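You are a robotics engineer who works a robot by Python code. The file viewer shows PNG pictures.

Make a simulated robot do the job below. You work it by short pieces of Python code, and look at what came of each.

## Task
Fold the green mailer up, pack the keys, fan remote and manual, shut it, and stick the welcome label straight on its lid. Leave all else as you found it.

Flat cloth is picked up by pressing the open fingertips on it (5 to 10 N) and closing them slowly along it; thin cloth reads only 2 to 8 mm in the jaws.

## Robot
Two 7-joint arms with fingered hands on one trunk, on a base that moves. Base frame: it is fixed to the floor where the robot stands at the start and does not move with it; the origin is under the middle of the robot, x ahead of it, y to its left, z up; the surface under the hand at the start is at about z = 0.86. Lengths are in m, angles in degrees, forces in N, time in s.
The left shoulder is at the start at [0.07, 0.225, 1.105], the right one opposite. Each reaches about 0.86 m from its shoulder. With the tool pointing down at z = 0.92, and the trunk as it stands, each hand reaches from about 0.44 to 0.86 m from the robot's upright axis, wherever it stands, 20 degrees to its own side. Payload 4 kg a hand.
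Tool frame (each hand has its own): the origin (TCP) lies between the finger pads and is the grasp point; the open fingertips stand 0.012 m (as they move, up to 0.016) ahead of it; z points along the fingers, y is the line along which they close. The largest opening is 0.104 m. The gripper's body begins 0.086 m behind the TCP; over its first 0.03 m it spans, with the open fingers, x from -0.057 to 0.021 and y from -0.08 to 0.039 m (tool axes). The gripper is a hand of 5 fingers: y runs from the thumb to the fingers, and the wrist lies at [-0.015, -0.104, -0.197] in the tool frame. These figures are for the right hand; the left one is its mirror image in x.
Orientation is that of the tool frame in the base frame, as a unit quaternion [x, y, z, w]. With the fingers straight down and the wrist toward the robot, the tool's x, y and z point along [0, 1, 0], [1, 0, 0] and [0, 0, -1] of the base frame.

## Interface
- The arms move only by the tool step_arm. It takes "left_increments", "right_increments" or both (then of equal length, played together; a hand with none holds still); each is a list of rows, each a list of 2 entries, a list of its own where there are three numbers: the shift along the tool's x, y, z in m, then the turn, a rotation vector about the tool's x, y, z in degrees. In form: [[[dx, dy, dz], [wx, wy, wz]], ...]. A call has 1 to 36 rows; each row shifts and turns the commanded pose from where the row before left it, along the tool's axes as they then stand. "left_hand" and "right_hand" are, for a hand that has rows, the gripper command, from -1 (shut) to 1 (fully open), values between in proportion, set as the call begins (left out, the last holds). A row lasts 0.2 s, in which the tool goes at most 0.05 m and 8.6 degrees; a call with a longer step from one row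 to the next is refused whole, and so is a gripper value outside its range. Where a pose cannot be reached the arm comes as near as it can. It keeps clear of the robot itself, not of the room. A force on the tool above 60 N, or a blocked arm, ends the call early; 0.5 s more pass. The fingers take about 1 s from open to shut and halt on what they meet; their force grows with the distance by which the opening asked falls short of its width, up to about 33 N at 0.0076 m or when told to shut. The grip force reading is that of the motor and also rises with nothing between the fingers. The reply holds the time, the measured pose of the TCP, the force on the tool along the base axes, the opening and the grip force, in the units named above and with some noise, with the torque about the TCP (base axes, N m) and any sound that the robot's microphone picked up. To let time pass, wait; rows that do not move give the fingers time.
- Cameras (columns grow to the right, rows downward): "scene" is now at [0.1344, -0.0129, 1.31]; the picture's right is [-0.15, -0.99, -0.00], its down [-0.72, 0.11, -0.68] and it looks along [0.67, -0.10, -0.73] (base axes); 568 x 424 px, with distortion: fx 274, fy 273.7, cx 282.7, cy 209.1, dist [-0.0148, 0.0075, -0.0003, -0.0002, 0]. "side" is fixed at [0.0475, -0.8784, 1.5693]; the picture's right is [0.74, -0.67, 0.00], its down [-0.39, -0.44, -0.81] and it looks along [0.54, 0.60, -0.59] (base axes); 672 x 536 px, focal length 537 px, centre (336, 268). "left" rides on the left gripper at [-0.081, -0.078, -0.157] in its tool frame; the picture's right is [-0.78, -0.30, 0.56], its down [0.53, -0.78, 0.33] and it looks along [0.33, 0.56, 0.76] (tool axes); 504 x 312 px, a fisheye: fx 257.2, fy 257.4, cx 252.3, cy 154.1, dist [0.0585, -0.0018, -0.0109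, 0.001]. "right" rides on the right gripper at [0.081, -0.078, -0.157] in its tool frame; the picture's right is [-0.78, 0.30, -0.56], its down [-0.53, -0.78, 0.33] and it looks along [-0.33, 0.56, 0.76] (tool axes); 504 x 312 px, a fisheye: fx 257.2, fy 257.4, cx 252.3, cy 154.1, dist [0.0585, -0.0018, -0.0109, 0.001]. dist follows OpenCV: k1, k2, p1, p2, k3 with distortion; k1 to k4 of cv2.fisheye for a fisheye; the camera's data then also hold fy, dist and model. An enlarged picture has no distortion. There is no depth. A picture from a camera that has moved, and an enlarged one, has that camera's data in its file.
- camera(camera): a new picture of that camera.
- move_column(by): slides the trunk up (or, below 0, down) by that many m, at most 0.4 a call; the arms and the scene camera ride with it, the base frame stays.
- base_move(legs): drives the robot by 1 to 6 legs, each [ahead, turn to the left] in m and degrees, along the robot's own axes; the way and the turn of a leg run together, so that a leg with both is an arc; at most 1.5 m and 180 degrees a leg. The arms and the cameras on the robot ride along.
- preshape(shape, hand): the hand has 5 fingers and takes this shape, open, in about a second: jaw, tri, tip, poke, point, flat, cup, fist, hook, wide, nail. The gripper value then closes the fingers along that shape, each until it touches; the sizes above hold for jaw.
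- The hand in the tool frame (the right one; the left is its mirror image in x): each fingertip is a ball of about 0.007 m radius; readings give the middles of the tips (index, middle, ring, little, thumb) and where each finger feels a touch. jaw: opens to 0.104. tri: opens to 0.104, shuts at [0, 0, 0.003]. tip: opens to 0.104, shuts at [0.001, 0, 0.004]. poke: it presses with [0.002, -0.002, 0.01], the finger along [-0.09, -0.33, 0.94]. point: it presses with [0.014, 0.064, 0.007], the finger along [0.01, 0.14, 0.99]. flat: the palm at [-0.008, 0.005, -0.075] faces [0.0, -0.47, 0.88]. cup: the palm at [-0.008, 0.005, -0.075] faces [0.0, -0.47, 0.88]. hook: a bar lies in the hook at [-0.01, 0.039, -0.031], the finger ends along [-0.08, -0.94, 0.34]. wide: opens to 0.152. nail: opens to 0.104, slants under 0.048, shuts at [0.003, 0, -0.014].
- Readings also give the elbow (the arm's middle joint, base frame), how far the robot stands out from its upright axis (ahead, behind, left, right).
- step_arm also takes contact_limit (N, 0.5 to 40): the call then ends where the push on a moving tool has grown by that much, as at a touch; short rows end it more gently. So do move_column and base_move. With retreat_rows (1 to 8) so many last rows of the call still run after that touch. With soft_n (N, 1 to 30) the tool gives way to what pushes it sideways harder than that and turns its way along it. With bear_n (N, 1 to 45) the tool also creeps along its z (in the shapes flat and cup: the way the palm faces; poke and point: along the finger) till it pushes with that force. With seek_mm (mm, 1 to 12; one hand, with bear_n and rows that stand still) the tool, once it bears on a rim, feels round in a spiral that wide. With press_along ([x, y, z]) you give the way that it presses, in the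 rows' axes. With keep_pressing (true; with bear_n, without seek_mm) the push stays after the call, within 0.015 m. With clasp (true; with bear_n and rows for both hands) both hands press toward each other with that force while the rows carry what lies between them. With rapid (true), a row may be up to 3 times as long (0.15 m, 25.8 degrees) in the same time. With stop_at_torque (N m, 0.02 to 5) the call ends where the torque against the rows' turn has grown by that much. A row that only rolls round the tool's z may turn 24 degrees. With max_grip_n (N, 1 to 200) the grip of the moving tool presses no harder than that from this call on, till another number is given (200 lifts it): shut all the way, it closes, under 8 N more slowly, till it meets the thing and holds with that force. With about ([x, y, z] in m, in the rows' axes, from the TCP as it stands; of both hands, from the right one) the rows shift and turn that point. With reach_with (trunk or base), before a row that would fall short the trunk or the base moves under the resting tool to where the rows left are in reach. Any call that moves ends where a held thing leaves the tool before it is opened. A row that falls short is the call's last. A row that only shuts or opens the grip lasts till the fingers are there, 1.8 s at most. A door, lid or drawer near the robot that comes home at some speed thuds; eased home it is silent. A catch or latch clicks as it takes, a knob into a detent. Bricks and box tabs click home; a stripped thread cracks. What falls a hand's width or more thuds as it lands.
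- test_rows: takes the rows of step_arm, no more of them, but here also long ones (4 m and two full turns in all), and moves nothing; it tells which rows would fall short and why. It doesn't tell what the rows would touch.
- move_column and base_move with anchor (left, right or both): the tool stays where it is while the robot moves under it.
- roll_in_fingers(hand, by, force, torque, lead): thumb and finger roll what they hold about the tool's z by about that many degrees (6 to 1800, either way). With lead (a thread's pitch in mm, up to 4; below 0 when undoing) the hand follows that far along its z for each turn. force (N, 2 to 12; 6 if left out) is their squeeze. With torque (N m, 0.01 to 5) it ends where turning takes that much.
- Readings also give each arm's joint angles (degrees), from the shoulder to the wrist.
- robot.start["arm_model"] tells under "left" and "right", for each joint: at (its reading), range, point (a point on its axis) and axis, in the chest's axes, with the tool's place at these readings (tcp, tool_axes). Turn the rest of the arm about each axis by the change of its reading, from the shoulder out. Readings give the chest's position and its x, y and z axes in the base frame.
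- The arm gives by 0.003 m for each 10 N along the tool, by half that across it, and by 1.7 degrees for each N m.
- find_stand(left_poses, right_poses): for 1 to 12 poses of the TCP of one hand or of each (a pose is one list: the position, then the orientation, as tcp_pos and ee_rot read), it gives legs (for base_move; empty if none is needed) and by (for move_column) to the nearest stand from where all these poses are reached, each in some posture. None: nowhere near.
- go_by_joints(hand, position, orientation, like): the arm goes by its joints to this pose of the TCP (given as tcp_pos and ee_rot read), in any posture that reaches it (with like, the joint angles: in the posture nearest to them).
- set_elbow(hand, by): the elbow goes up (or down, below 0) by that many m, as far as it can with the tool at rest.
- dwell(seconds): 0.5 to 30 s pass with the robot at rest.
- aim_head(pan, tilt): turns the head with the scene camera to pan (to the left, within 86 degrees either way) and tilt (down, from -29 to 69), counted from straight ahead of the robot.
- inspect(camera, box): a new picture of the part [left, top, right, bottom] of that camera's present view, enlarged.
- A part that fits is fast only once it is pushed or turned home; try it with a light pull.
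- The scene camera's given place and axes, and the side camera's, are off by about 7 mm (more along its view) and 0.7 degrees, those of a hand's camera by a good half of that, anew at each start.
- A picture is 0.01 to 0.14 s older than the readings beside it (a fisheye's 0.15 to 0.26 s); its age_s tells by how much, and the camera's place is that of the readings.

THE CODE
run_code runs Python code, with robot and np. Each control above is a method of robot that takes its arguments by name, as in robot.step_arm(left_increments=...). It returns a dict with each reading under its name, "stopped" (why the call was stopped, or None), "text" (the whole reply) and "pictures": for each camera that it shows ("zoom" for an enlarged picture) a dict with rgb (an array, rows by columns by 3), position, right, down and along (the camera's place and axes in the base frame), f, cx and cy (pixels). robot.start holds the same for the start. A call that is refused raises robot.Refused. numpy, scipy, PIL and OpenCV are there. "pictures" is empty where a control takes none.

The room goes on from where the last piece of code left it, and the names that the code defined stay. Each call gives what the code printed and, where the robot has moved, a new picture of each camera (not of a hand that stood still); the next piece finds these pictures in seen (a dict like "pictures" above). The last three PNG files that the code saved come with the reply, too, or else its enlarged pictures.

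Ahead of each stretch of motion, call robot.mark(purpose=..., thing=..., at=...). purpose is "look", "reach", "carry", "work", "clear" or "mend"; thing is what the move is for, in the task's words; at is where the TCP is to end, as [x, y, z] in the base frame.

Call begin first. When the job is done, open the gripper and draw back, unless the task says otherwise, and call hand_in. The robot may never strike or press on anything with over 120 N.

Request:
begin()

```text
The code runs in /workdir/runs/start0.
time_s: 0.0
left_tcp_pos: [0.609, 0.0585, 1.1044]
left_ee_rot: [0.707, 0.707, 0.0, 0.001]
left_wrist_force: [0.1, -0.5, -0.5]
left_moment: [0.02, 0.01, 0.01]
left_gripper_width: 0.1037
left_grasp_force: 0.0
left_shape: jaw
left_fingertips: [[-0.0061, 0.0587, 0.0028], [0.011, 0.0593, 0.004], [0.0279, 0.0599, -0.0001], [0.0426, 0.057, -0.0194], [0.0001, -0.0586, 0.0024]]
left_joint angles: [83.7, 10.1, -42.4, 85.1, 39.2, -113.4, 44.7]
left_elbow: [0.3975, 0.2722, 1.085]
right_tcp_pos: [0.4632, -0.405, 1.0258]
right_ee_rot: [0.707, 0.707, 0.0, 0.0]
right_wrist_force: [0.8, 0.1, -0.2]
right_moment: [-0.01, 0.0, 0.02]
right_gripper_width: 0.1035
right_grasp_force: 0.1
right_shape: jaw
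right_fingertips: [[0.0061, 0.0588, 0.0032], [-0.0115, 0.0589, 0.0034], [-0.028, 0.0587, -0.0002], [-0.0434, 0.0575, -0.0194], [-0.0008, -0.0594, 0.0026]]
right_joint angles: [4.1, 97.7, 13.4, 117.3, 86.7, -69.5, 31.0]
right_elbow: [0.0841, -0.553, 1.1577]
trunk travel left (down, up): [-0.6, 0.34]
robot x, y, heading: [-0.001, -0.0008, -0.2]
stands out: [0.684, 0.27, 0.344, 0.622]
chest position: [-0.0002, 0.001, 1.1041]
chest axes: [[1.0, 0.0, -0.0002], [0.0, 1.0, 0.0002], [0.0002, -0.0002, 1.0]]
head pan, tilt: [-8.6, 47.1]
at 0 s; pictures: scene, right, left, side
```

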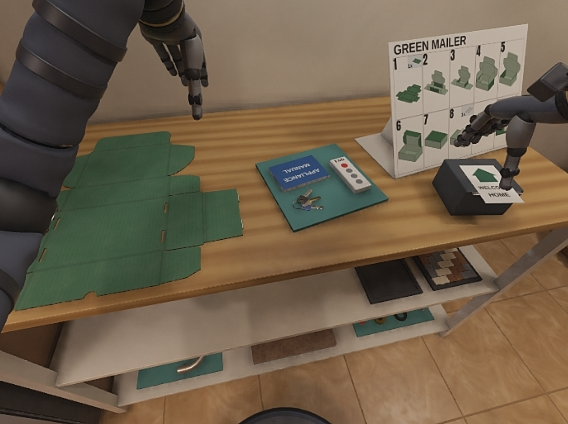

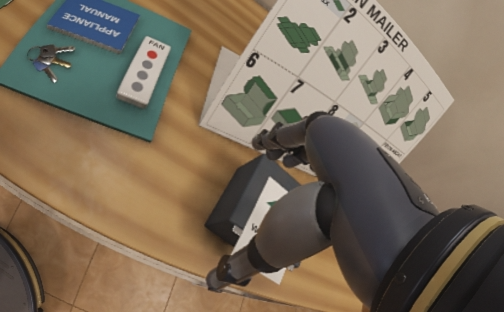

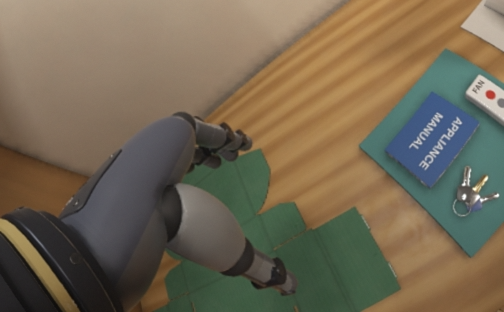

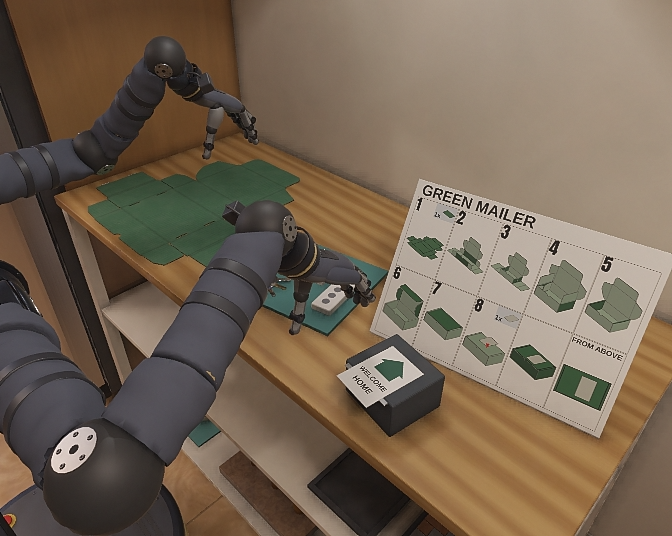

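```python
import numpy as np, cv2
from PIL import Image
def save(rgb,name,scale=1):
    im=Image.fromarray(np.asarray(rgb).astype(np.uint8))
    if scale!=1: im=im.resize((int(im.width*scale),int(im.height*scale)),Image.LANCZOS)
    im.save(name)
print(robot.start.keys())
r=robot.inspect(camera='side',box=[365,170,672,445]); z=r['pictures']['zoom']; print({k:v for k,v in z.items() if k!='rgb'}, z['rgb'].shape); save(z['rgb'],'a.png')
r=robot.inspect(camera='side',box=[75,145,315,285]); z=r['pictures']['zoom']; save(z['rgb'],'b.png')
r=robot.inspect(camera='scene',box=[0,110,260,330]); z=r['pictures']['zoom']; save(z['rgb'],'c.png')
print(r['text'])
print(robot.start['arm_model'])
```

```text
dict_keys(['stopped', 'text', 'time_s', 'left_tcp_pos', 'left_ee_rot', 'left_wrist_force', 'left_moment', 'left_gripper_width', 'left_grasp_force', 'left_shape', 'left_fingertips', 'left_joint angles', 'left_elbow', 'right_tcp_pos', 'right_ee_rot', 'right_wrist_force', 'right_moment', 'right_gripper_width', 'right_grasp_force', 'right_shape', 'right_fingertips', 'right_joint angles', 'right_elbow', 'trunk travel left (down, up)', 'robot x, y, heading', 'stands out', 'chest position', 'chest axes', 'head pan, tilt', 'pictures', 'arm_model'])
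{'position': array([ 0.0475, -0.8784,  1.5693]), 'right': array([ 0.7423, -0.6701,  0.    ]), 'down': array([-0.3948, -0.4373, -0.808 ]), 'along': array([ 0.5414,  0.5998, -0.5891]), 'f': 1046.5, 'cx': 17.1, 'cy': 191.0, 'age_s': 0.083} (536, 672, 3)
1.90 times; it has an f, cx and cy of its own
{'left': {'at': [83.74, 10.1, -42.36, 85.07, 39.16, -113.43, 44.74], 'range': [[-66.0, 170.0], [-23.0, 147.0], [-147.0, 147.0], [2.0, 144.0], [-164.0, 164.0], [-115.0, 115.0], [-172.0, 172.0]], 'point': [[0.0698, 0.1552, 0.0001], [0.0698, 0.2252, 0.0], [0.1667, 0.2425, -0.0106], [0.3967, 0.2698, -0.0209], [0.4438, 0.2103, 0.0461], [0.5031, 0.0742, 0.1958], [0.5362, 0.0742, 0.1518]], 'axis': [[0.0, -1.0, 0.0002], [0.1089, 0.0002, 0.9941], [-0.9787, -0.1753, 0.1073], [0.0554, -0.7276, -0.6838], [-0.2812, 0.6458, -0.7099], [-0.5621, -0.7104, -0.4235], [-0.6018, 0.0001, 0.7986]], 'slides': [False, False, False, False, False, False, False], 'tcp': [0.6075, 0.0592, -0.0015], 'tool_axes': [[0.0, 1.0, -0.0001], [1.0, 0.0, 0.0], [0.0, -0.0001, -1.0]]}, 'right': {'at': [4.14, 97.73, 13.39, 117.3, 86.74, -69.54, 30.96], 'range': [[-66.0, 170.0], [-23.0, 147.0], [-147.0, 147.0], [2.0, 144.0], [-164.0, 164.0], [-115.0, 115.0], [-172.0, 172.0]], 'point': [[0.0698, -0.1548, 0.0001], [0.0698, -0.2248, 0.0001], [0.0688, -0.3229, 0.0134], [0.0857, -0.5512, 0.0504], [0.1788, -0.5207, 0.0758], [0.3583, -0.419, 0.1189], [0.3914, -0.419, 0.075]], 'axis': [[0.0, -1.0, 0.0002], [-0.9974, 0.0, -0.0725], [-0.0097, -0.9909, 0.1343], [-0.3008, 0.131, 0.9447], [0.8519, 0.4822, 0.2044], [0.4109, -0.8574, 0.31], [0.602, -0.0001, -0.7985]], 'slides': [False, False, False, False, False, False, False], 'tcp': [0.4628, -0.4041, -0.0783], 'tool_axes': [[-0.0002, 1.0, -0.0003], [1.0, 0.0002, 0.0003], [0.0003, -0.0003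, -1.0]]}}
at 0 s; pictures: a.png, b.png, c.png
```

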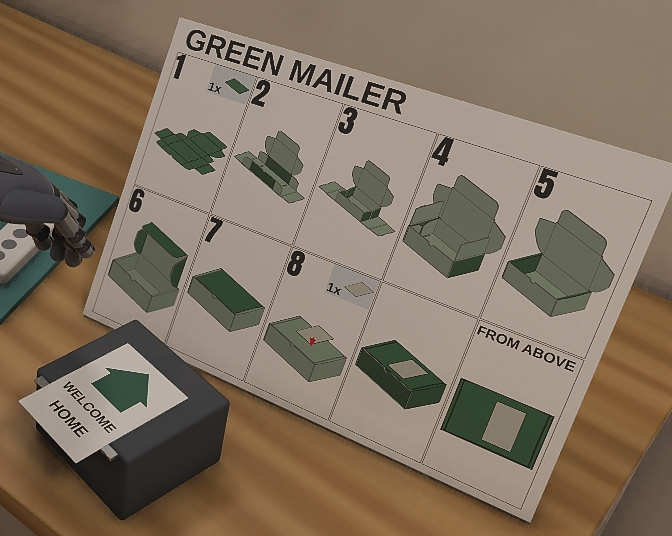

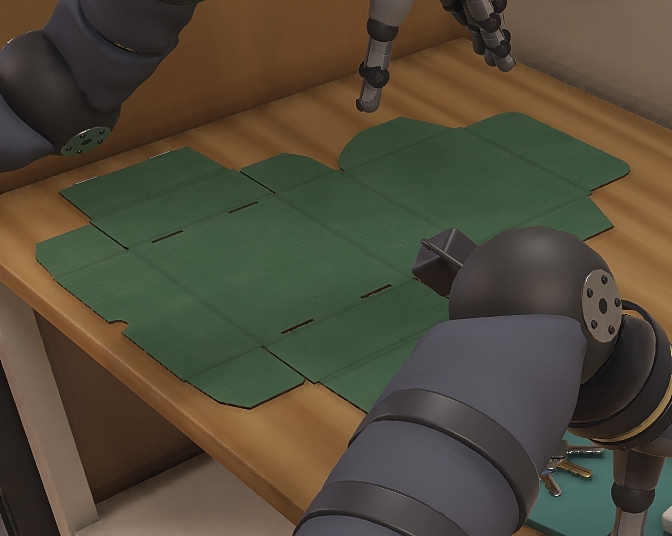

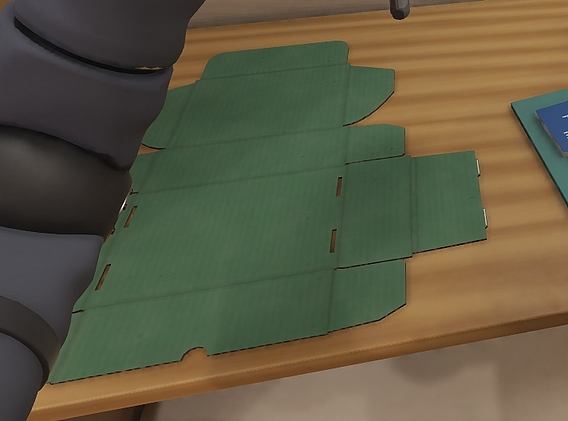

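```python
def zoom(cam,box,name=None):
    r=robot.inspect(camera=cam,box=[int(b) for b in box]); z=r['pictures']['zoom']
    if name: save(z['rgb'],name)
    return z
z1=zoom('side',[400,195,510,295],'a.png')
z2=zoom('side',[520,235,650,345],'b.png')
z3=zoom('side',[378,265,510,375],'c.png')
```

```text
at 0 s; pictures: a.png, b.png, c.png
```

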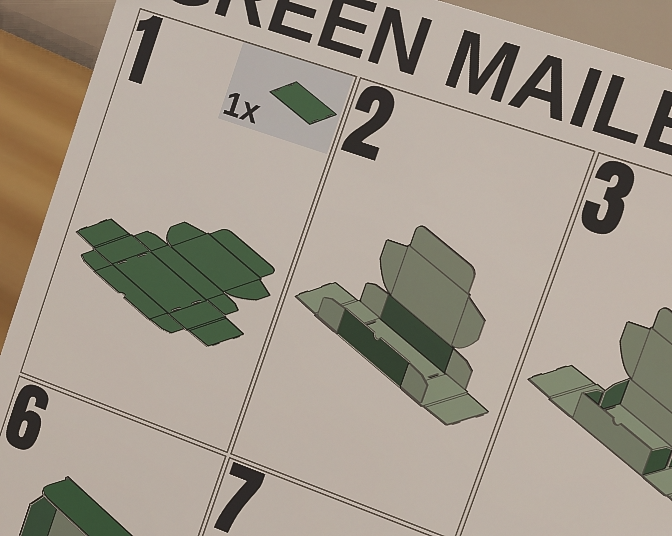

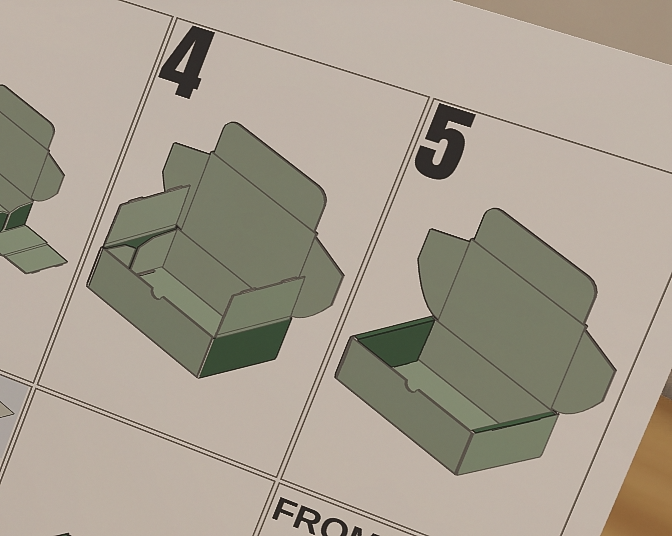

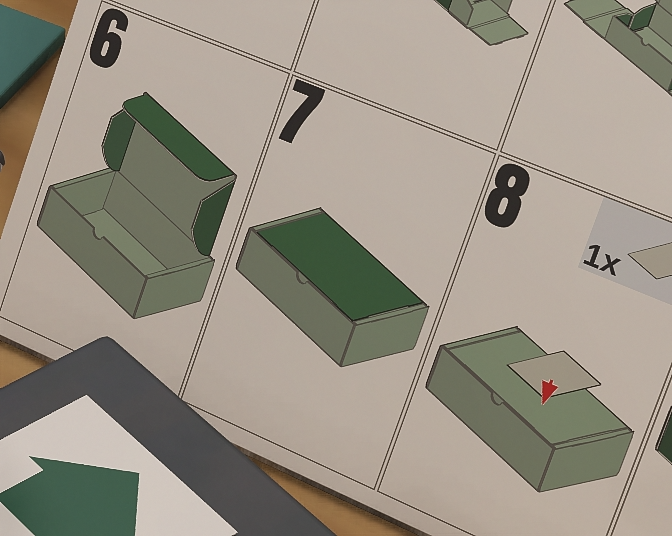

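```python
z1=zoom('side',[495,325,625,425],'a.png')
z2=zoom('side',[325,325,455,440],'b.png')
z3=zoom('scene',[380,20,540,180],'c.png')
```

```text
at 0 s; pictures: a.png, b.png, c.png
```

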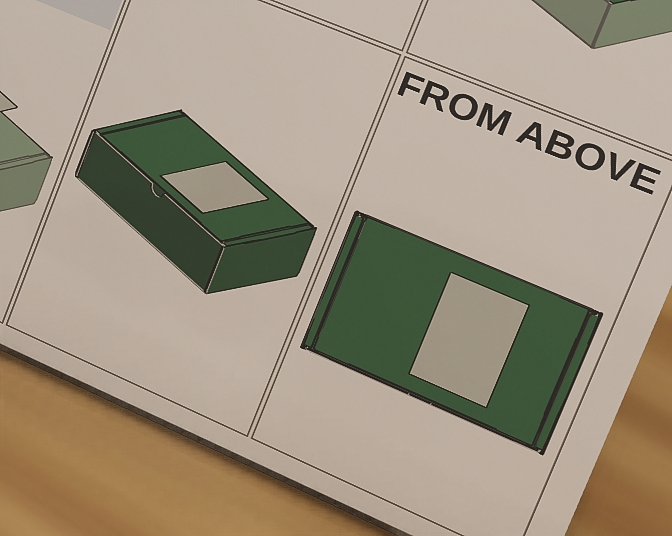

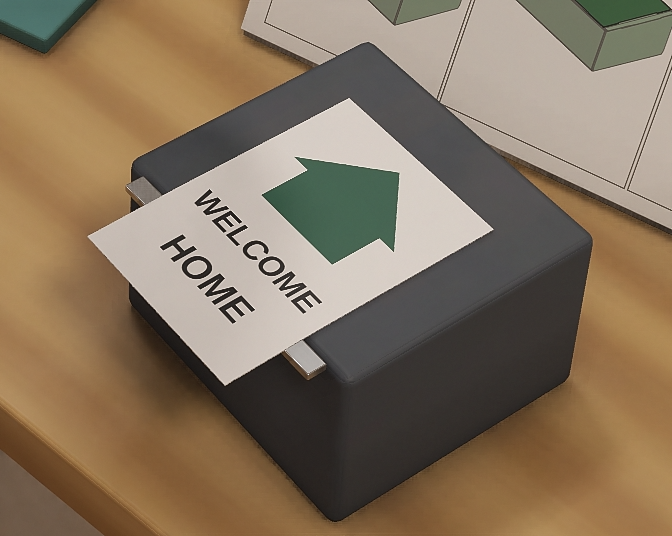

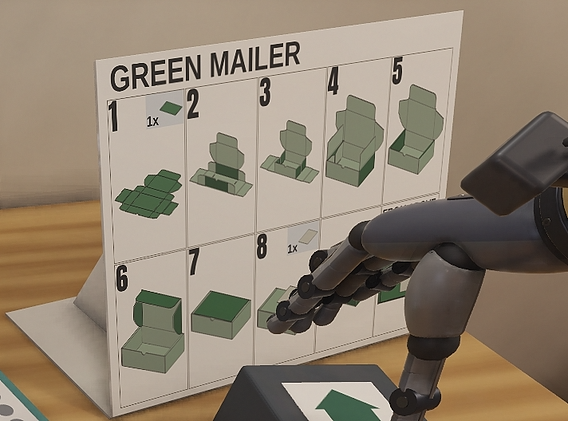

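```python
from scipy.spatial.transform import Rotation as Rot
def proj(c,P):
    P=np.atleast_2d(np.asarray(P,float)); d=P-np.array(c['position'])
    X=np.stack([d@np.array(c['right']),d@np.array(c['down']),d@np.array(c['along'])],-1)
    x=X[:,0]/X[:,2]; y=X[:,1]/X[:,2]
    fx=c.get('f',c.get('fx')); fy=c.get('fy',fx)
    dist=c.get('dist'); model=c.get('model')
    if dist is not None and len(dist)==4:
        r=np.hypot(X[:,0],X[:,1]); th=np.arctan2(r,X[:,2]); k=dist
        td=th*(1+k[0]*th**2+k[1]*th**4+k[2]*th**6+k[3]*th**8)
        x=X[:,0]/np.maximum(r,1e-9)*td; y=X[:,1]/np.maximum(r,1e-9)*td
    elif dist is not None and len(dist)==5:
        k1,k2,p1,p2,k3=dist; r2=x*x+y*y; s=1+k1*r2+k2*r2**2+k3*r2**3
        x,y=x*s+2*p1*x*y+p2*(r2+2*x*x), y*s+p1*(r2+2*y*y)+2*p2*x*y
    return np.stack([fx*x+c['cx'],fy*y+c['cy']],-1)
def ray(c,uv):
    fx=c.get('f',c.get('fx')); fy=c.get('fy',fx); dist=c.get('dist')
    K=np.array([[fx,0,c['cx']],[0,fy,c['cy']],[0,0,1.]])
    p=np.array([[uv]],float)
    if dist is not None and len(dist)==4: x,y=cv2.fisheye.undistortPoints(p,K,np.array(dist,float))[0,0]
    elif dist is not None: x,y=cv2.undistortPoints(p,K,np.array(dist,float))[0,0]
    else: x,y=(uv[0]-c['cx'])/fx,(uv[1]-c['cy'])/fy
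    d=x*np.array(c['right'])+y*np.array(c['down'])+np.array(c['along'])
    return np.array(c['position'],float),d/np.linalg.norm(d)
def onz(c,uv,z):
    o,d=ray(c,uv); return o+d*(z-o[2])/d[2]
def tri(*obs):
    A=np.zeros((3,3));b=np.zeros(3);R=[]
    for c,uv in obs:
        o,d=ray(c,uv);M=np.eye(3)-np.outer(d,d);A+=M;b+=M@o;R.append((o,M))
    p=np.linalg.solve(A,b); return p,[round(float(np.linalg.norm(M@(p-o))),4) for o,M in R]
def ortho(c,x0,x1,y0,y1,z,res=0.0006,grid=0.05):
    # up = +x, left = +y
    H=int((x1-x0)/res);W=int((y1-y0)/res)
    xs=x1-(np.arange(H)+.5)*res; ys=y1-(np.arange(W)+.5)*res
    X,Y=np.meshgrid(xs,ys,indexing='ij')
    uv=proj(c,np.stack([X.ravel(),Y.ravel(),np.full(X.size,z)],-1)).astype(np.float32)
    im=cv2.remap(np.asarray(c['rgb']).astype(np.uint8),uv[:,0].reshape(H,W),uv[:,1].reshape(H,W),cv2.INTER_CUBIC)
    im=im.copy()
    if grid:
        for x in np.arange(np.ceil(x0/grid)*grid,x1,grid):
            r=int((x1-x)/res); cv2.line(im,(0,r),(12,r),(255,255,0),1); cv2.putText(im,'%.2f'%x,(14,r+4),0,0.4,(255,255,0),1)
            for y in np.arange(np.ceil(y0/grid)*grid,y1,grid):
                cc=int((y1-y)/res); cv2.drawMarker(im,(cc,r),(255,255,0),cv2.MARKER_CROSS,5,1)
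        for y in np.arange(np.ceil(y0/grid)*grid,y1,grid):
            cc=int((y1-y)/res); cv2.line(im,(cc,0),(cc,12),(255,255,0),1); cv2.putText(im,'%.2f'%y,(cc-14,24),0,0.4,(255,255,0),1)
    return im
S0=robot.start['pictures']
print({k:v for k,v in S0['scene'].items() if k!='rgb'}); print({k:v for k,v in S0['left'].items() if k!='rgb'})
zs=zoom('scene',[0,110,260,330]); zd=zoom('side',[75,145,315,285])
save(ortho(zs,0.35,0.90,-0.03,0.52,0.862),'a.png')
save(ortho(zd,0.35,0.90,-0.03,0.52,0.862),'b.png')
save(ortho(S0['scene'],0.3,0.95,-0.75,0.55,0.862,res=0.0012,grid=0.1),'c.png')
```

```text
{'position': array([ 0.1344, -0.0129,  1.31  ]), 'right': array([-1.495e-01, -9.888e-01, -1.000e-04]), 'down': array([-0.7247,  0.1097, -0.6803]), 'along': array([ 0.6727, -0.1016, -0.7329]), 'f': 274.0, 'cx': 282.7, 'cy': 209.1, 'fy': 273.7, 'dist': array([-0.0148,  0.0075, -0.0003, -0.0002,  0.    ]), 'model': 'radial', 'age_s': 0.098}
{'position': array([ 0.5291, -0.0236,  1.2607]), 'right': array([-0.2966, -0.7765, -0.5559]), 'down': array([-0.7773,  0.5345, -0.3318]), 'along': array([ 0.5547,  0.3338, -0.7621]), 'f': 257.2, 'cx': 252.3, 'cy': 154.1, 'fy': 257.4, 'dist': array([ 0.0585, -0.0018, -0.0109,  0.001 ]), 'model': 'fisheye', 'age_s': 0.165}
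at 0 s; pictures: a.png, b.png, c.png
```

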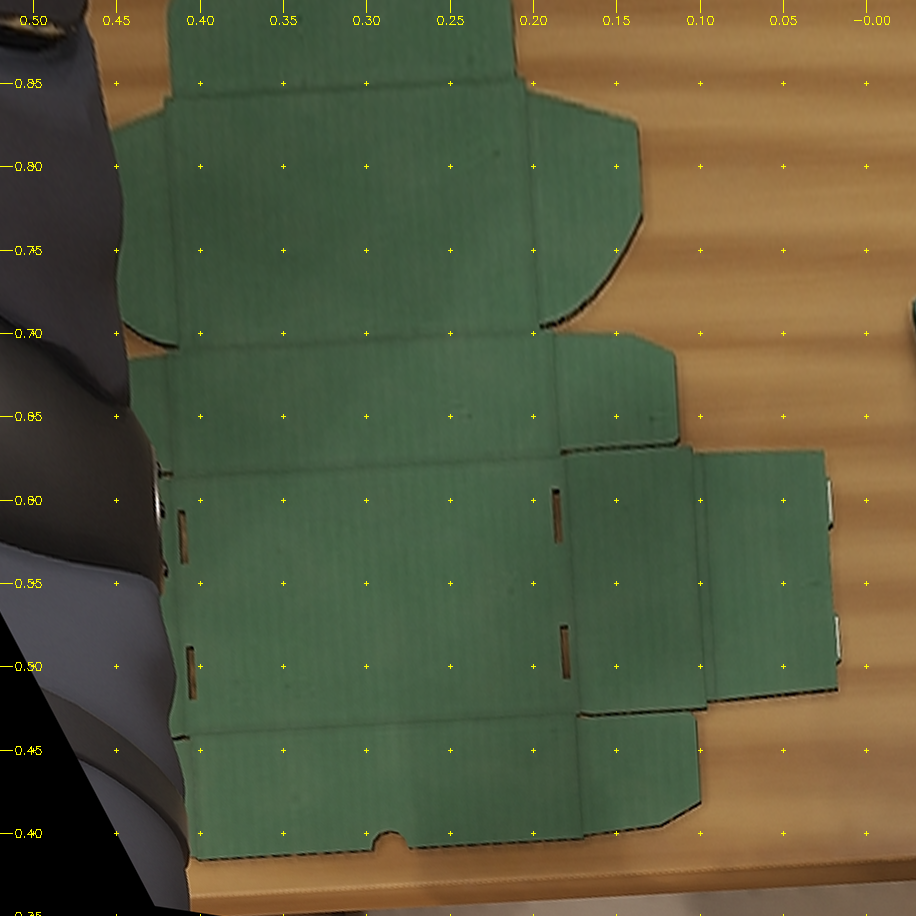

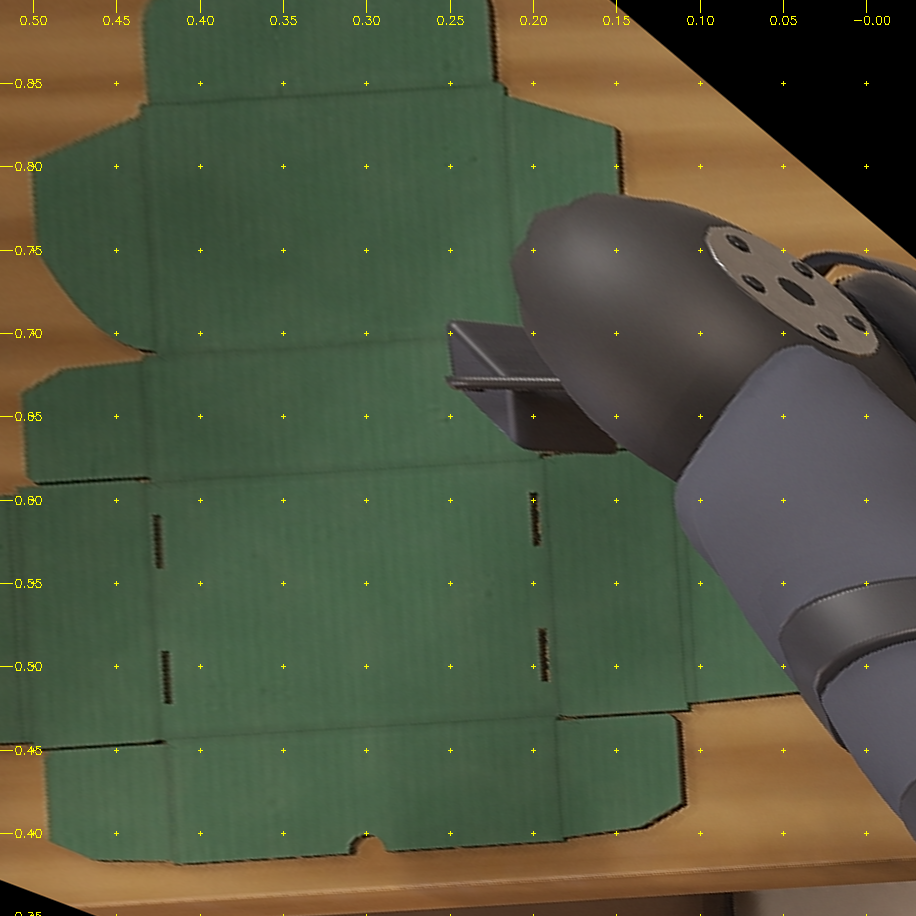

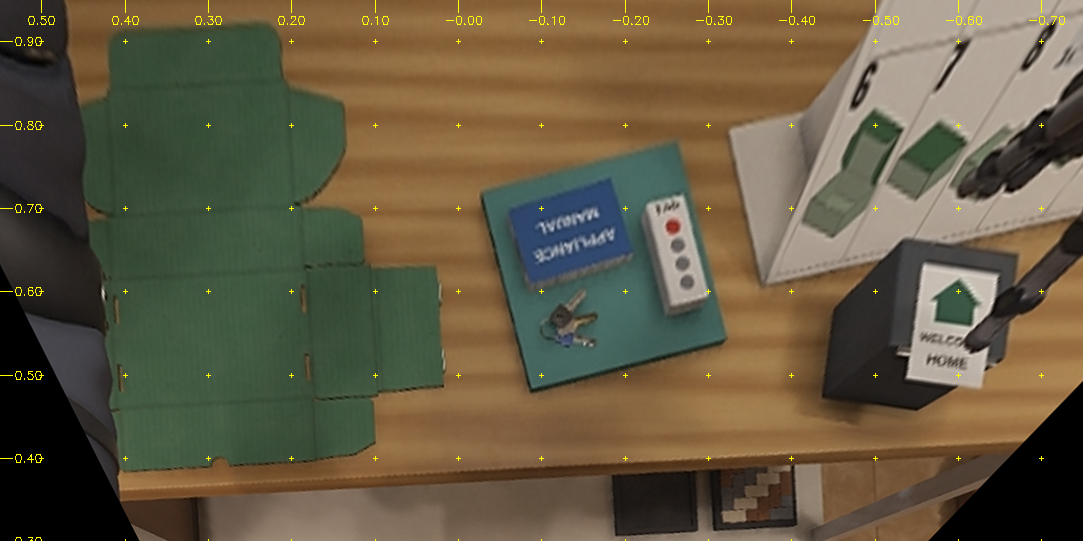

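```python
z1=zoom('side',[80,170,192,260],'a.png')
z2=zoom('scene',[160,170,260,290],'b.png')
z3=zoom('side',[195,145,307,235],'c.png')
```

```text
at 0 s; pictures: a.png, b.png, c.png
```

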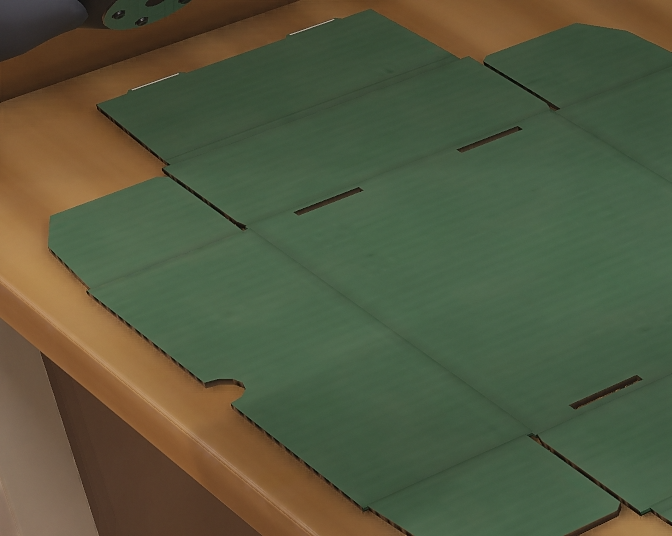

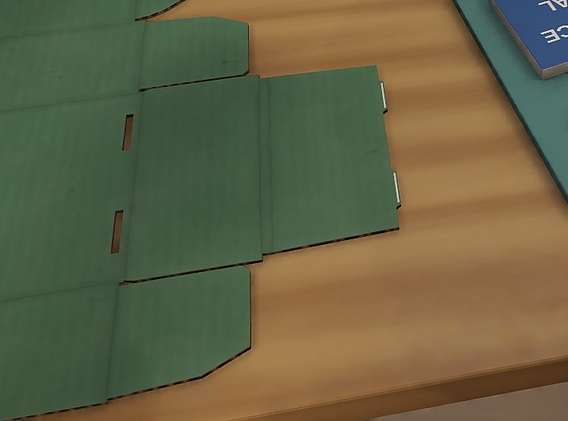

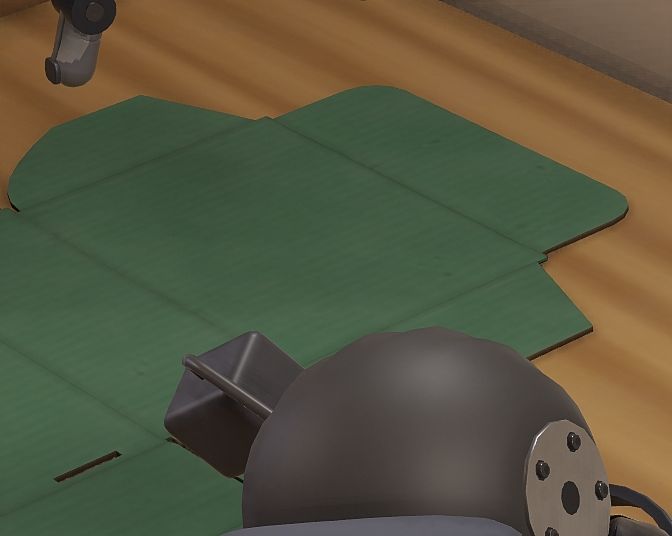

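```python
z4=zoom('left',[290,190,420,312],'a.png')
z5=zoom('right',[0,0,200,150],'b.png')
z6=zoom('scene',[250,135,395,240],'c.png')
```

```text
at 0 s; pictures: a.png, b.png, c.png
```

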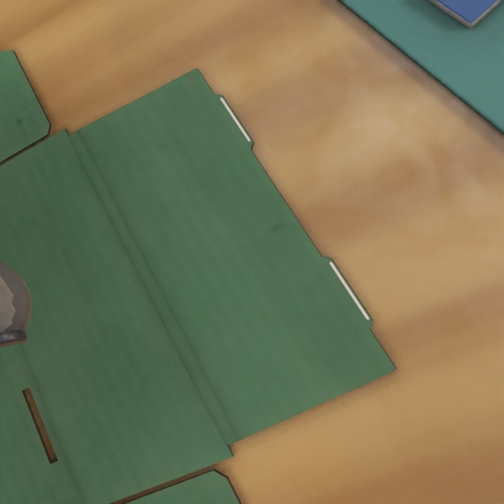

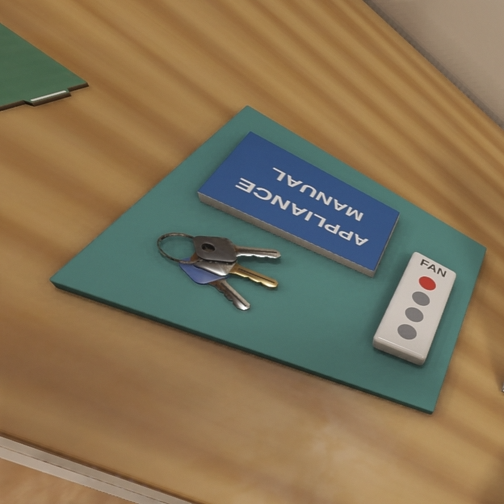

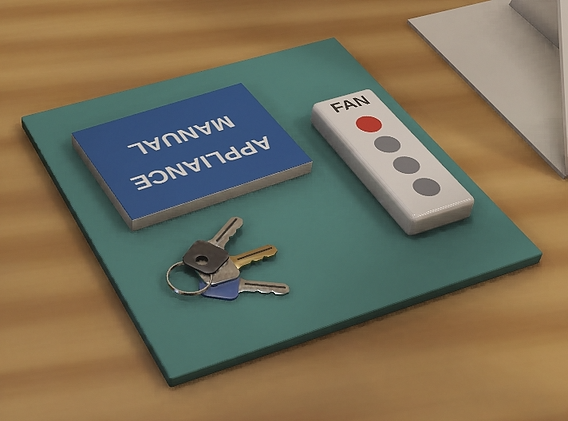

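```python
from scipy.optimize import least_squares
def corr(c,p):
    # p: 3 position offsets, 3 rotation offsets, both in camera axes
    R=np.stack([c['right'],c['down'],c['along']],1).astype(float)
    d=dict(c); d['position']=np.array(c['position'])+R@p[:3]
    R2=R@Rot.from_rotvec(p[3:]).as_matrix()
    d['right'],d['down'],d['along']=R2[:,0],R2[:,1],R2[:,2]
    return d
def axes(c): return np.stack([c['right'],c['down'],c['along']],1).astype(float)
print(np.round(axes(z2).T@axes(S0['scene']),3)); print({k:v for k,v in z4.items() if k!='rgb'}); print({k:v for k,v in z5.items() if k!='rgb'})
print(np.round(axes(z4).T@axes(S0['left']),3))
for n,a in dict(infar=[(z2,(377,66)),(z4,(197,69)),(z5,(88,84))],innear=[(z2,(399,228)),(z4,(396,368))],outnear=[(z2,(262,259)),(z4,(232,455))],
   slotRn=[(z2,(117,232)),(z4,(39,426)),(zd,(297,326))],slotRf=[(z2,(128,132)),(zd,(376,291))],slotLn=[(zs,(104,277)),(zd,(168,236))],
   m1=[(z5,(247,106)),(z6,(21,117))],m2=[(z5,(51,281)),(z6,(168,379))],m3=[(z5,(433,410)),(z6,(541,252))],m4=[(z5,(486,246)),(z6,(333,38))],
   b1=[(z5,(250,132)),(z6,(72,132))],b2=[(z5,(197,192)),(z6,(132,220))],b3=[(z5,(376,272)),(z6,(312,161))],b4=[(z5,(400,210)),(z6,(243,83))]).items():
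    p,e=tri(*a); print(n,np.round(p,4),e)
zw=zoom('side',[0,0,330,440],'a.png')
save(ortho(S0['side'],0.1,1.15,-0.2,0.9,0.86,res=0.0012,grid=0.1),'b.png')
```

```text
[[ 1. -0. -0.]
 [-0.  1. -0.]
 [-0. -0.  1.]]
{'position': array([ 0.5291, -0.0236,  1.2607]), 'right': array([-0.2966, -0.7765, -0.5559]), 'down': array([-0.7773,  0.5345, -0.3318]), 'along': array([ 0.5547,  0.3338, -0.7621]), 'f': 718.7, 'cx': -106.8, 'cy': -86.1, 'age_s': 0.165}
{'position': array([ 0.3841, -0.3226,  1.1817]), 'right': array([ 0.2974, -0.7759,  0.5564]), 'down': array([-0.7769, -0.5354, -0.3314]), 'along': array([ 0.555 , -0.3337, -0.762 ]), 'f': 348.8, 'cx': 575.5, 'cy': 430.3, 'age_s': 0.175}
[[ 1. -0. -0.]
 [-0.  1.  0.]
 [-0.  0.  1.]]
infar [0.6289 0.0229 0.858 ] [0.003, 0.0015, 0.0018]
innear [0.4868 0.0156 0.8605] [0.0014, 0.0014]
outnear [0.4757 0.0941 0.8609] [0.0015, 0.0015]
slotRn [0.504  0.1774 0.8682] [0.0013, 0.0056, 0.005]
slotRf [0.579  0.1803 0.8734] [0.0008, 0.0008]
slotLn [0.4835 0.3895 0.8778] [0.0007, 0.0007]
m1 [ 0.7129 -0.0285  0.8631] [0.0028, 0.0028]
m2 [ 0.4821 -0.0876  0.8605] [0.0011, 0.0011]
m3 [ 0.5382 -0.3182  0.8685] [0.0005, 0.0005]
m4 [ 0.7668 -0.2587  0.8689] [0.001, 0.001]
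b1 [ 0.6775 -0.0594  0.8748] [0.0027, 0.0027]
b2 [ 0.5921 -0.0852  0.8741] [0.0018, 0.0018]
b3 [ 0.6296 -0.2051  0.874 ] [0.0012, 0.0012]
b4 [ 0.711  -0.1786  0.8786] [0.0005, 0.0005]
at 0 s; pictures: a.png, b.png
```

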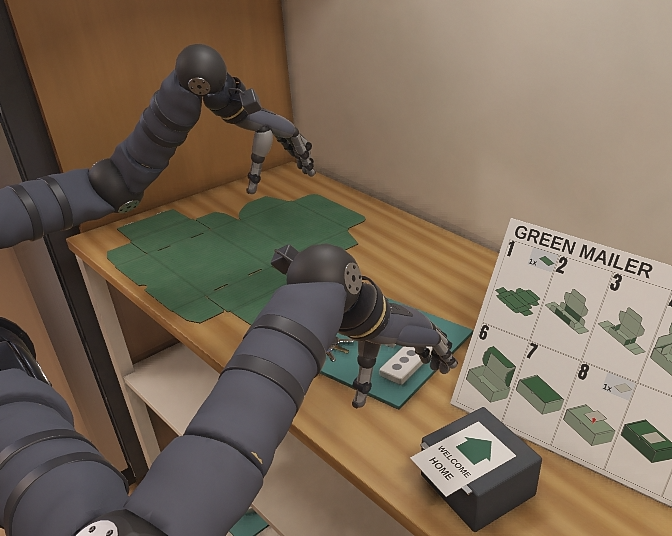

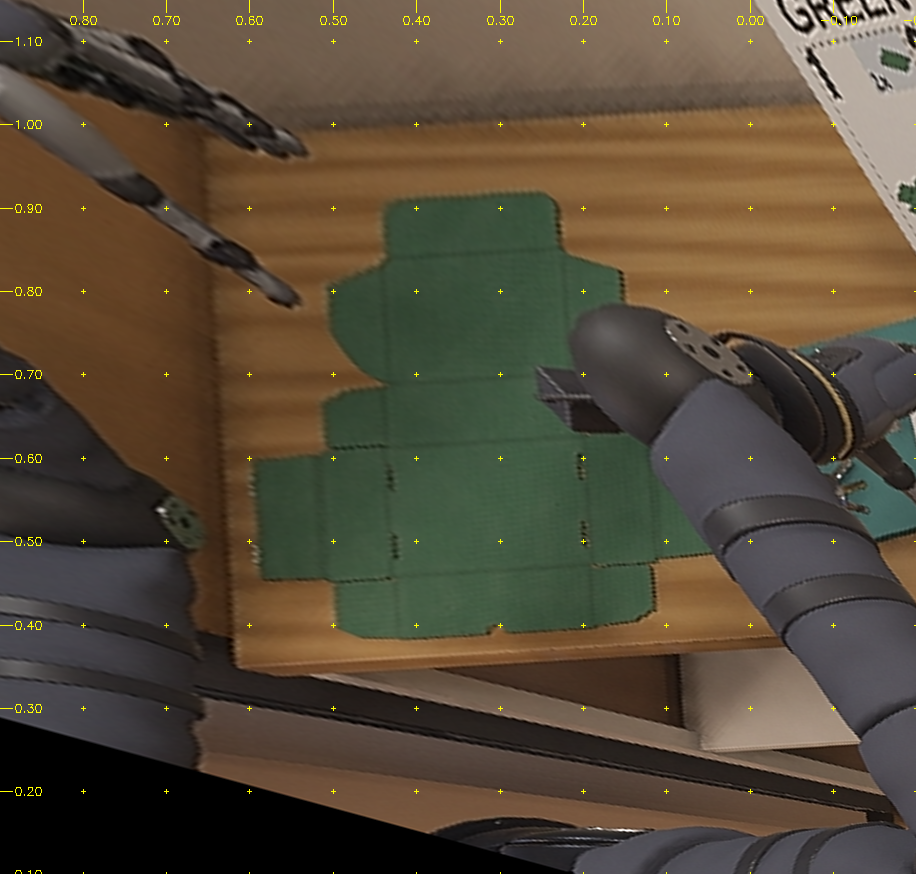

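```python
ST=robot.start
def Rq(q): return Rot.from_quat(q).as_matrix()
def tips(r,h):
    return np.array(r[h+'_tcp_pos'])+np.array(r[h+'_fingertips'])@Rq(r[h+'_ee_rot']).T
def draw(c,pts=(),lines=(),rad=None,scale=1,col=(255,0,0)):
    im=np.asarray(c['rgb']).astype(np.uint8).copy()
    if scale!=1: im=cv2.resize(im,None,fx=scale,fy=scale,interpolation=cv2.INTER_CUBIC)
    T=lambda uv:(int(round(((uv[0]+.5)*scale-.5)*16)),int(round(((uv[1]+.5)*scale-.5)*16)))
    for p in pts:
        uv=proj(c,p)[0]
        rr=2 if rad is None else rad*c['f']/abs((np.array(p)-c['position'])@c['along'])*scale
        if abs(uv).max()<5000: cv2.circle(im,T(uv),int(rr*16),col,1,cv2.LINE_AA,4)
    for L in lines:
        L=np.array(L,float)
        for a,b in zip(L[:-1],L[1:]):
            uv=proj(c,np.linspace(a,b,6))
            for u,v in zip(uv[:-1],uv[1:]):
                if max(abs(u).max(),abs(v).max())<5000: cv2.line(im,T(u),T(v),col,1,cv2.LINE_AA,4)
    return im
def zoomat(cam,P,half,c=None,name=None):
    c=c or seen_cam(cam); uv=proj(c,P)[0]; H,W=np.asarray(c['rgb']).shape[:2]
    hx=half; hy=half*(H/W if cam in('scene','side') else 1)
    cx=np.clip(uv[0],hx,W-hx); cy=np.clip(uv[1],hy,H-hy)
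    return zoom(cam,[cx-hx,cy-hy,cx+hx,cy+hy],name)
def seen_cam(cam): return robot.camera(camera=cam)['pictures'][cam]
TL=tips(ST,'left');TR=tips(ST,'right')
a1=zoomat('side',TL.mean(0),56); a2=zoomat('side',TR.mean(0),56); a3=zoomat('scene',TL.mean(0),48); a4=zoomat('scene',TR.mean(0),48)
save(np.hstack([draw(a1,TL,rad=0.007),draw(a2,TR,rad=0.007)]),'a.png')
save(np.hstack([draw(a3,TL,rad=0.007),draw(a4,TR,rad=0.007)]),'b.png')
a5=zoomat('left',TL.mean(0),100); a6=zoomat('right',TR.mean(0),100)
save(np.hstack([draw(a5,TL,rad=0.007),draw(a6,TR,rad=0.007)]),'c.png')
for a,T in((a1,TL),(a2,TR),(a3,TL),(a4,TR),(a5,TL),(a6,TR)): print(np.round(proj(a,T)).tolist())
```

```text
[[426.0, 284.0], [400.0, 273.0], [374.0, 249.0], [340.0, 189.0], [137.0, 369.0]]
[[349.0, 209.0], [395.0, 241.0], [439.0, 260.0], [481.0, 233.0], [23.0, 422.0]]
[[365.0, 195.0], [310.0, 201.0], [252.0, 190.0], [184.0, 131.0], [322.0, 376.0]]
[[169.0, 193.0], [219.0, 189.0], [272.0, 175.0], [351.0, 120.0], [444.0, 431.0]]
[[302.0, 171.0], [271.0, 195.0], [233.0, 213.0], [173.0, 222.0], [396.0, 494.0]]
[[204.0, 170.0], [237.0, 195.0], [272.0, 214.0], [334.0, 222.0], [110.0, 499.0]]
at 0 s; pictures: a.png, b.png, c.png
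```

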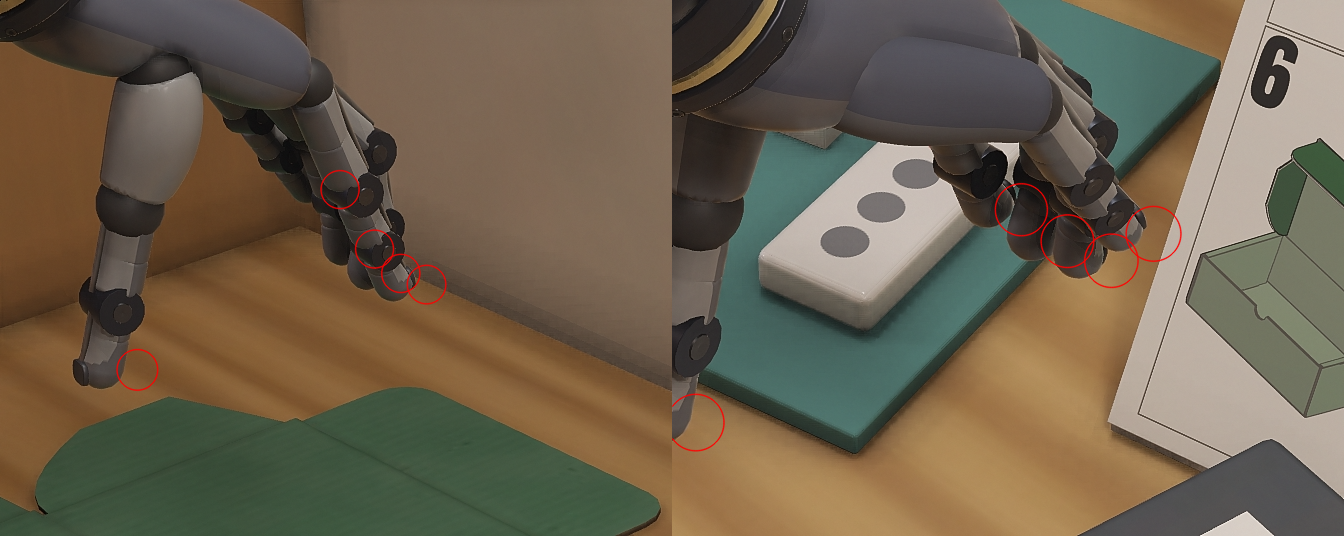

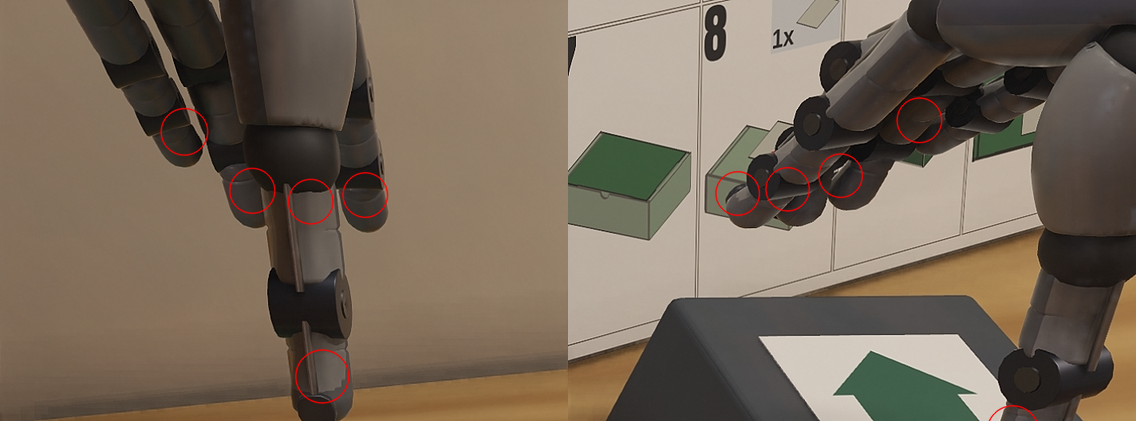

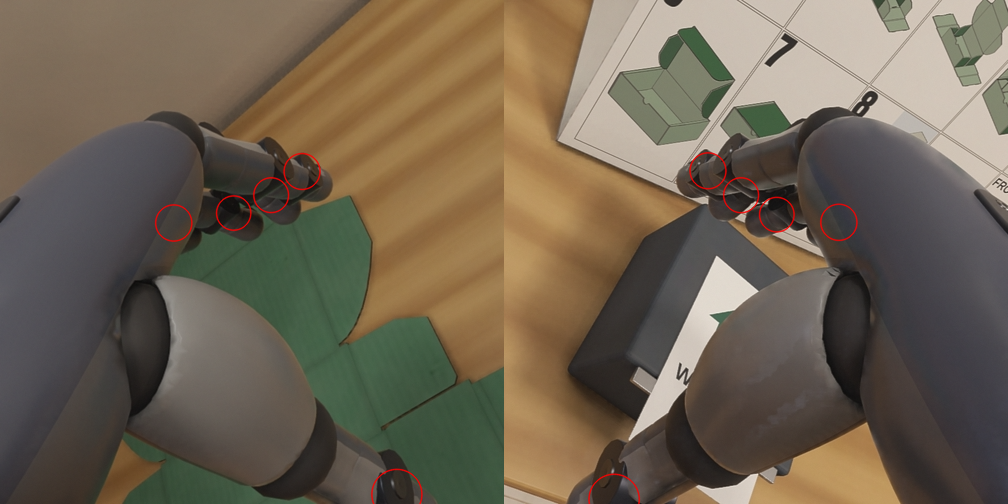

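```python
for nm,c in dict(z2=('scene',z2),z6=('scene',z6),zs=('scene',zs),a3=('scene',a3),a4=('scene',a4),z4=('left',z4),a5=('left',a5),z5=('right',z5),a6=('right',a6),zd=('side',zd),z1=('side',z1),z3=('side',z3),a1=('side',a1),a2=('side',a2)).items(): c[1]['cam']=c[0]
PTS=dict(infar=[(z2,(377,66)),(z4,(197,69)),(z5,(88,84))],innear=[(z2,(399,228)),(z4,(396,368))],outnear=[(z2,(262,259)),(z4,(232,455))],
   slotRn=[(z2,(117,232)),(z4,(39,426)),(zd,(297,326)),(z1,(606,392))],slotRf=[(z2,(128,132)),(zd,(376,291)),(z3,(87,466))],slotLn=[(zs,(104,277)),(zd,(168,236)),(z1,(328,201))],
   slotLf=[(zs,(131,216)),(z1,(489,139))],dustR=[(zs,(394,69)),(z3,(592,327)),(a5,(352,196)),(a1,(0,0))][:3],earRf=[(z2,(249,347)),(z1,(0,0))][:1]+[(zd,(303,383))],
   notchR=[(zs,(206,353)),(z1,(232,404))],lidR=[(zs,(350,63)),(z3,(547,256))],
   m1=[(z5,(247,106)),(z6,(21,117))],m2=[(z5,(51,281)),(z6,(168,379))],m3=[(z5,(433,410)),(z6,(541,252)),(a2,(185,432))],m4=[(z5,(486,246)),(z6,(333,38)),(a2,(548,60))],
   b1=[(z5,(250,132)),(z6,(72,132))],b2=[(z5,(197,192)),(z6,(132,220))],b3=[(z5,(376,272)),(z6,(312,161))],b4=[(z5,(400,210)),(z6,(243,83))])
grp=lambda n:1 if n[0]=='m' else 2 if n[0]=='b' else 0
FT=[(a1,TL[0],(393,283)),(a1,TL[4],(104,369)),(a2,TR[0],(316,205)),(a2,TR[1],(361,238)),(a2,TR[2],(406,255)),(a3,TL[0],(364,211)),(a3,TL[2],(248,206)),(a3,TL[4],(319,397)),(a4,TR[0],(176,207)),(a4,TR[2],(278,190)),(a5,TL[0],(315,183)),(a6,TR[0],(191,181))]
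names=list(PTS); cams=['scene','side','left','right']
x0=np.concatenate([np.zeros(24),[0.862,0.866,0.876,0]]+[tri(*PTS[n])[0][:2] for n in names])
def res(x):
    out=[]
    P={c:x[6*i:6*i+6] for i,c in enumerate(cams)}
    for c in cams:
        s=1 if c in('scene','side') else .55
        out+=list(P[c][:3]/(np.array([.004,.004,.006])*s))+list(P[c][3:]/np.radians(.45*s))
    for i,n in enumerate(names):
        X=np.r_[x[28+2*i:30+2*i],x[24+grp(n)]]
        for c,uv in PTS[n]: out+=list((proj(corr(c,P[c['cam']]),X)[0]-uv)/1.5)
    for c,X,uv in FT: out+=list((proj(corr(c,P[c['cam']]),X+np.array([0,0,-x[27]]))[0]-uv)/5)
    out.append(x[27]/0.004)
    return np.array(out)
sol=least_squares(res,x0,loss='soft_l1'); x=sol.x
CAL={c:x[6*i:6*i+6] for i,c in enumerate(cams)}
for c in cams: print(c,np.round(CAL[c][:3]*1000,1),np.round(np.degrees(CAL[c][3:]),2))
print(np.round(x[24:28],4), np.round(np.sqrt(np.mean(sol.fun**2)),2))
for i,n in enumerate(names): print(n,np.round(x[28+2*i:30+2*i],4))
print(np.round(sol.fun[24:],1))
```

```text
scene [ 0.3 -2.6  7.4] [-0.16 -0.04 -0.03]
side [ 1.5  2.9 -1.7] [-0.21  0.47  0.14]
left [-0.9 -1.5  2.6] [ 0.19 -0.3  -0.09]
right [ 1.5 -1.1 -1. ] [-0.08  0.    0.36]
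[0.8575 0.8623 0.874  0.0069] 3.79
infar [0.6331 0.0236]
innear [0.4917 0.0159]
outnear [0.4805 0.0947]
slotRn [0.5128 0.1795]
slotRf [0.5942 0.1842]
slotLn [0.5006 0.4031]
slotLf [0.5817 0.4079]
dustR [0.8275 0.1341]
earRf [0.4668 0.1011]
notchR [0.3968 0.2739]
lidR [0.855  0.2021]
m1 [ 0.7165 -0.0284]
m2 [ 0.484  -0.0873]
m3 [ 0.5444 -0.3189]
m4 [ 0.7757 -0.2604]
b1 [ 0.6809 -0.0591]
b2 [ 0.5947 -0.0848]
b3 [ 0.6316 -0.2044]
b4 [ 0.7169 -0.1785]
[  0.2  -0.2  -0.   -0.1  -0.3   0.1   0.1  -0.5  -0.    0.2  -0.1   0.1
   0.1  -0.1  -0.3   0.1   0.2  -0.3   0.4   0.3  -0.3   0.1  -0.2   0.2
  -0.1   0.1   0.2   0.1  -0.2   0.   -0.5   0.3   0.3  -0.    0.1   0.5
   0.1  -0.2   1.    0.6   0.1   0.2  -1.3   0.2  -0.  -44.3  -4.9   1.6
   0.4   1.4   0.1  -0.5   0.5   0.2  -0.1  -0.3   0.4  -0.2  -0.1   0.4
  -0.1  -0.3   0.3  -0.1   0.8   0.1  -0.9   0.2  -0.    0.3   0.3   1.2
   0.3  -0.1  -0.2  -0.6   0.4  -0.4  -0.    0.5   0.1  -0.1  -0.    0.2
  -0.9  -0.4   0.7  -0.5   0.1   1.8  -0.5  -0.2   0.4  -0.1   0.5  -0.1
   0.1   0.1   0.3  -0.2  -0.    0.2  -0.3  -0.5   0.2  -0.3  -0.1  -0.4
  -0.2   0.5   0.1   0.3   0.4  -0.   -0.4  -0.4   1.7]
at 0 s; pictures: none, as the robot has not moved
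```

```python
PTS['earRf']=[(z2,(249,347))]
sol=least_squares(res,x,loss='soft_l1'); x=sol.x
CAL={c:x[6*i:6*i+6] for i,c in enumerate(cams)}
print(np.round(x[24:28],4)); PP={n:x[28+2*i:30+2*i] for i,n in enumerate(names)}
ZT=x[24]
sl=np.array([PP[k] for k in('slotRn','slotRf','slotLn','slotLf')]); C0=sl.mean(0)
dv=(sl[2]+sl[3]-sl[0]-sl[1])/2; yaw0=np.arctan2(-dv[0],dv[1]); print(C0,np.degrees(yaw0),np.linalg.norm(dv))
def C(c,cam=None): return corr(c,CAL[cam or c['cam']])
def Z(cam,box,name=None):
    z=zoom(cam,box,name); z['cam']=cam; return C(z)
def orthoB(c,cen,yaw,u0,u1,v0,v1,z,res=0.0004,grid=0.02):
    R=Rot.from_euler('z',yaw).as_matrix(); d=dict(c)
    d['position']=R.T@(np.array(c['position'])-np.r_[cen[:2],0])
    for k in('right','down','along'): d[k]=R.T@np.array(c[k])
    return ortho(d,u0,u1,v0,v1,z,res,grid)
zz=Z('scene',[90,120,260,310])
save(orthoB(zz,C0,yaw0,-0.17,0.17,-0.30,0.05,ZT),'a.png')
zz2=Z('scene',[60,115,220,215])
save(orthoB(zz2,C0,yaw0,0.06,0.40,-0.22,0.14,ZT),'b.png')
save(orthoB(C(z1),C0,yaw0,-0.20,0.17,-0.05,0.36,ZT,res=0.0005),'c.png')
```

```text
[0.8577 0.8625 0.8743 0.0068]
[0.54740476 0.2937639 ] 3.143251946290604 0.22412127072362178
at 0 s; pictures: a.png, b.png, c.png
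```

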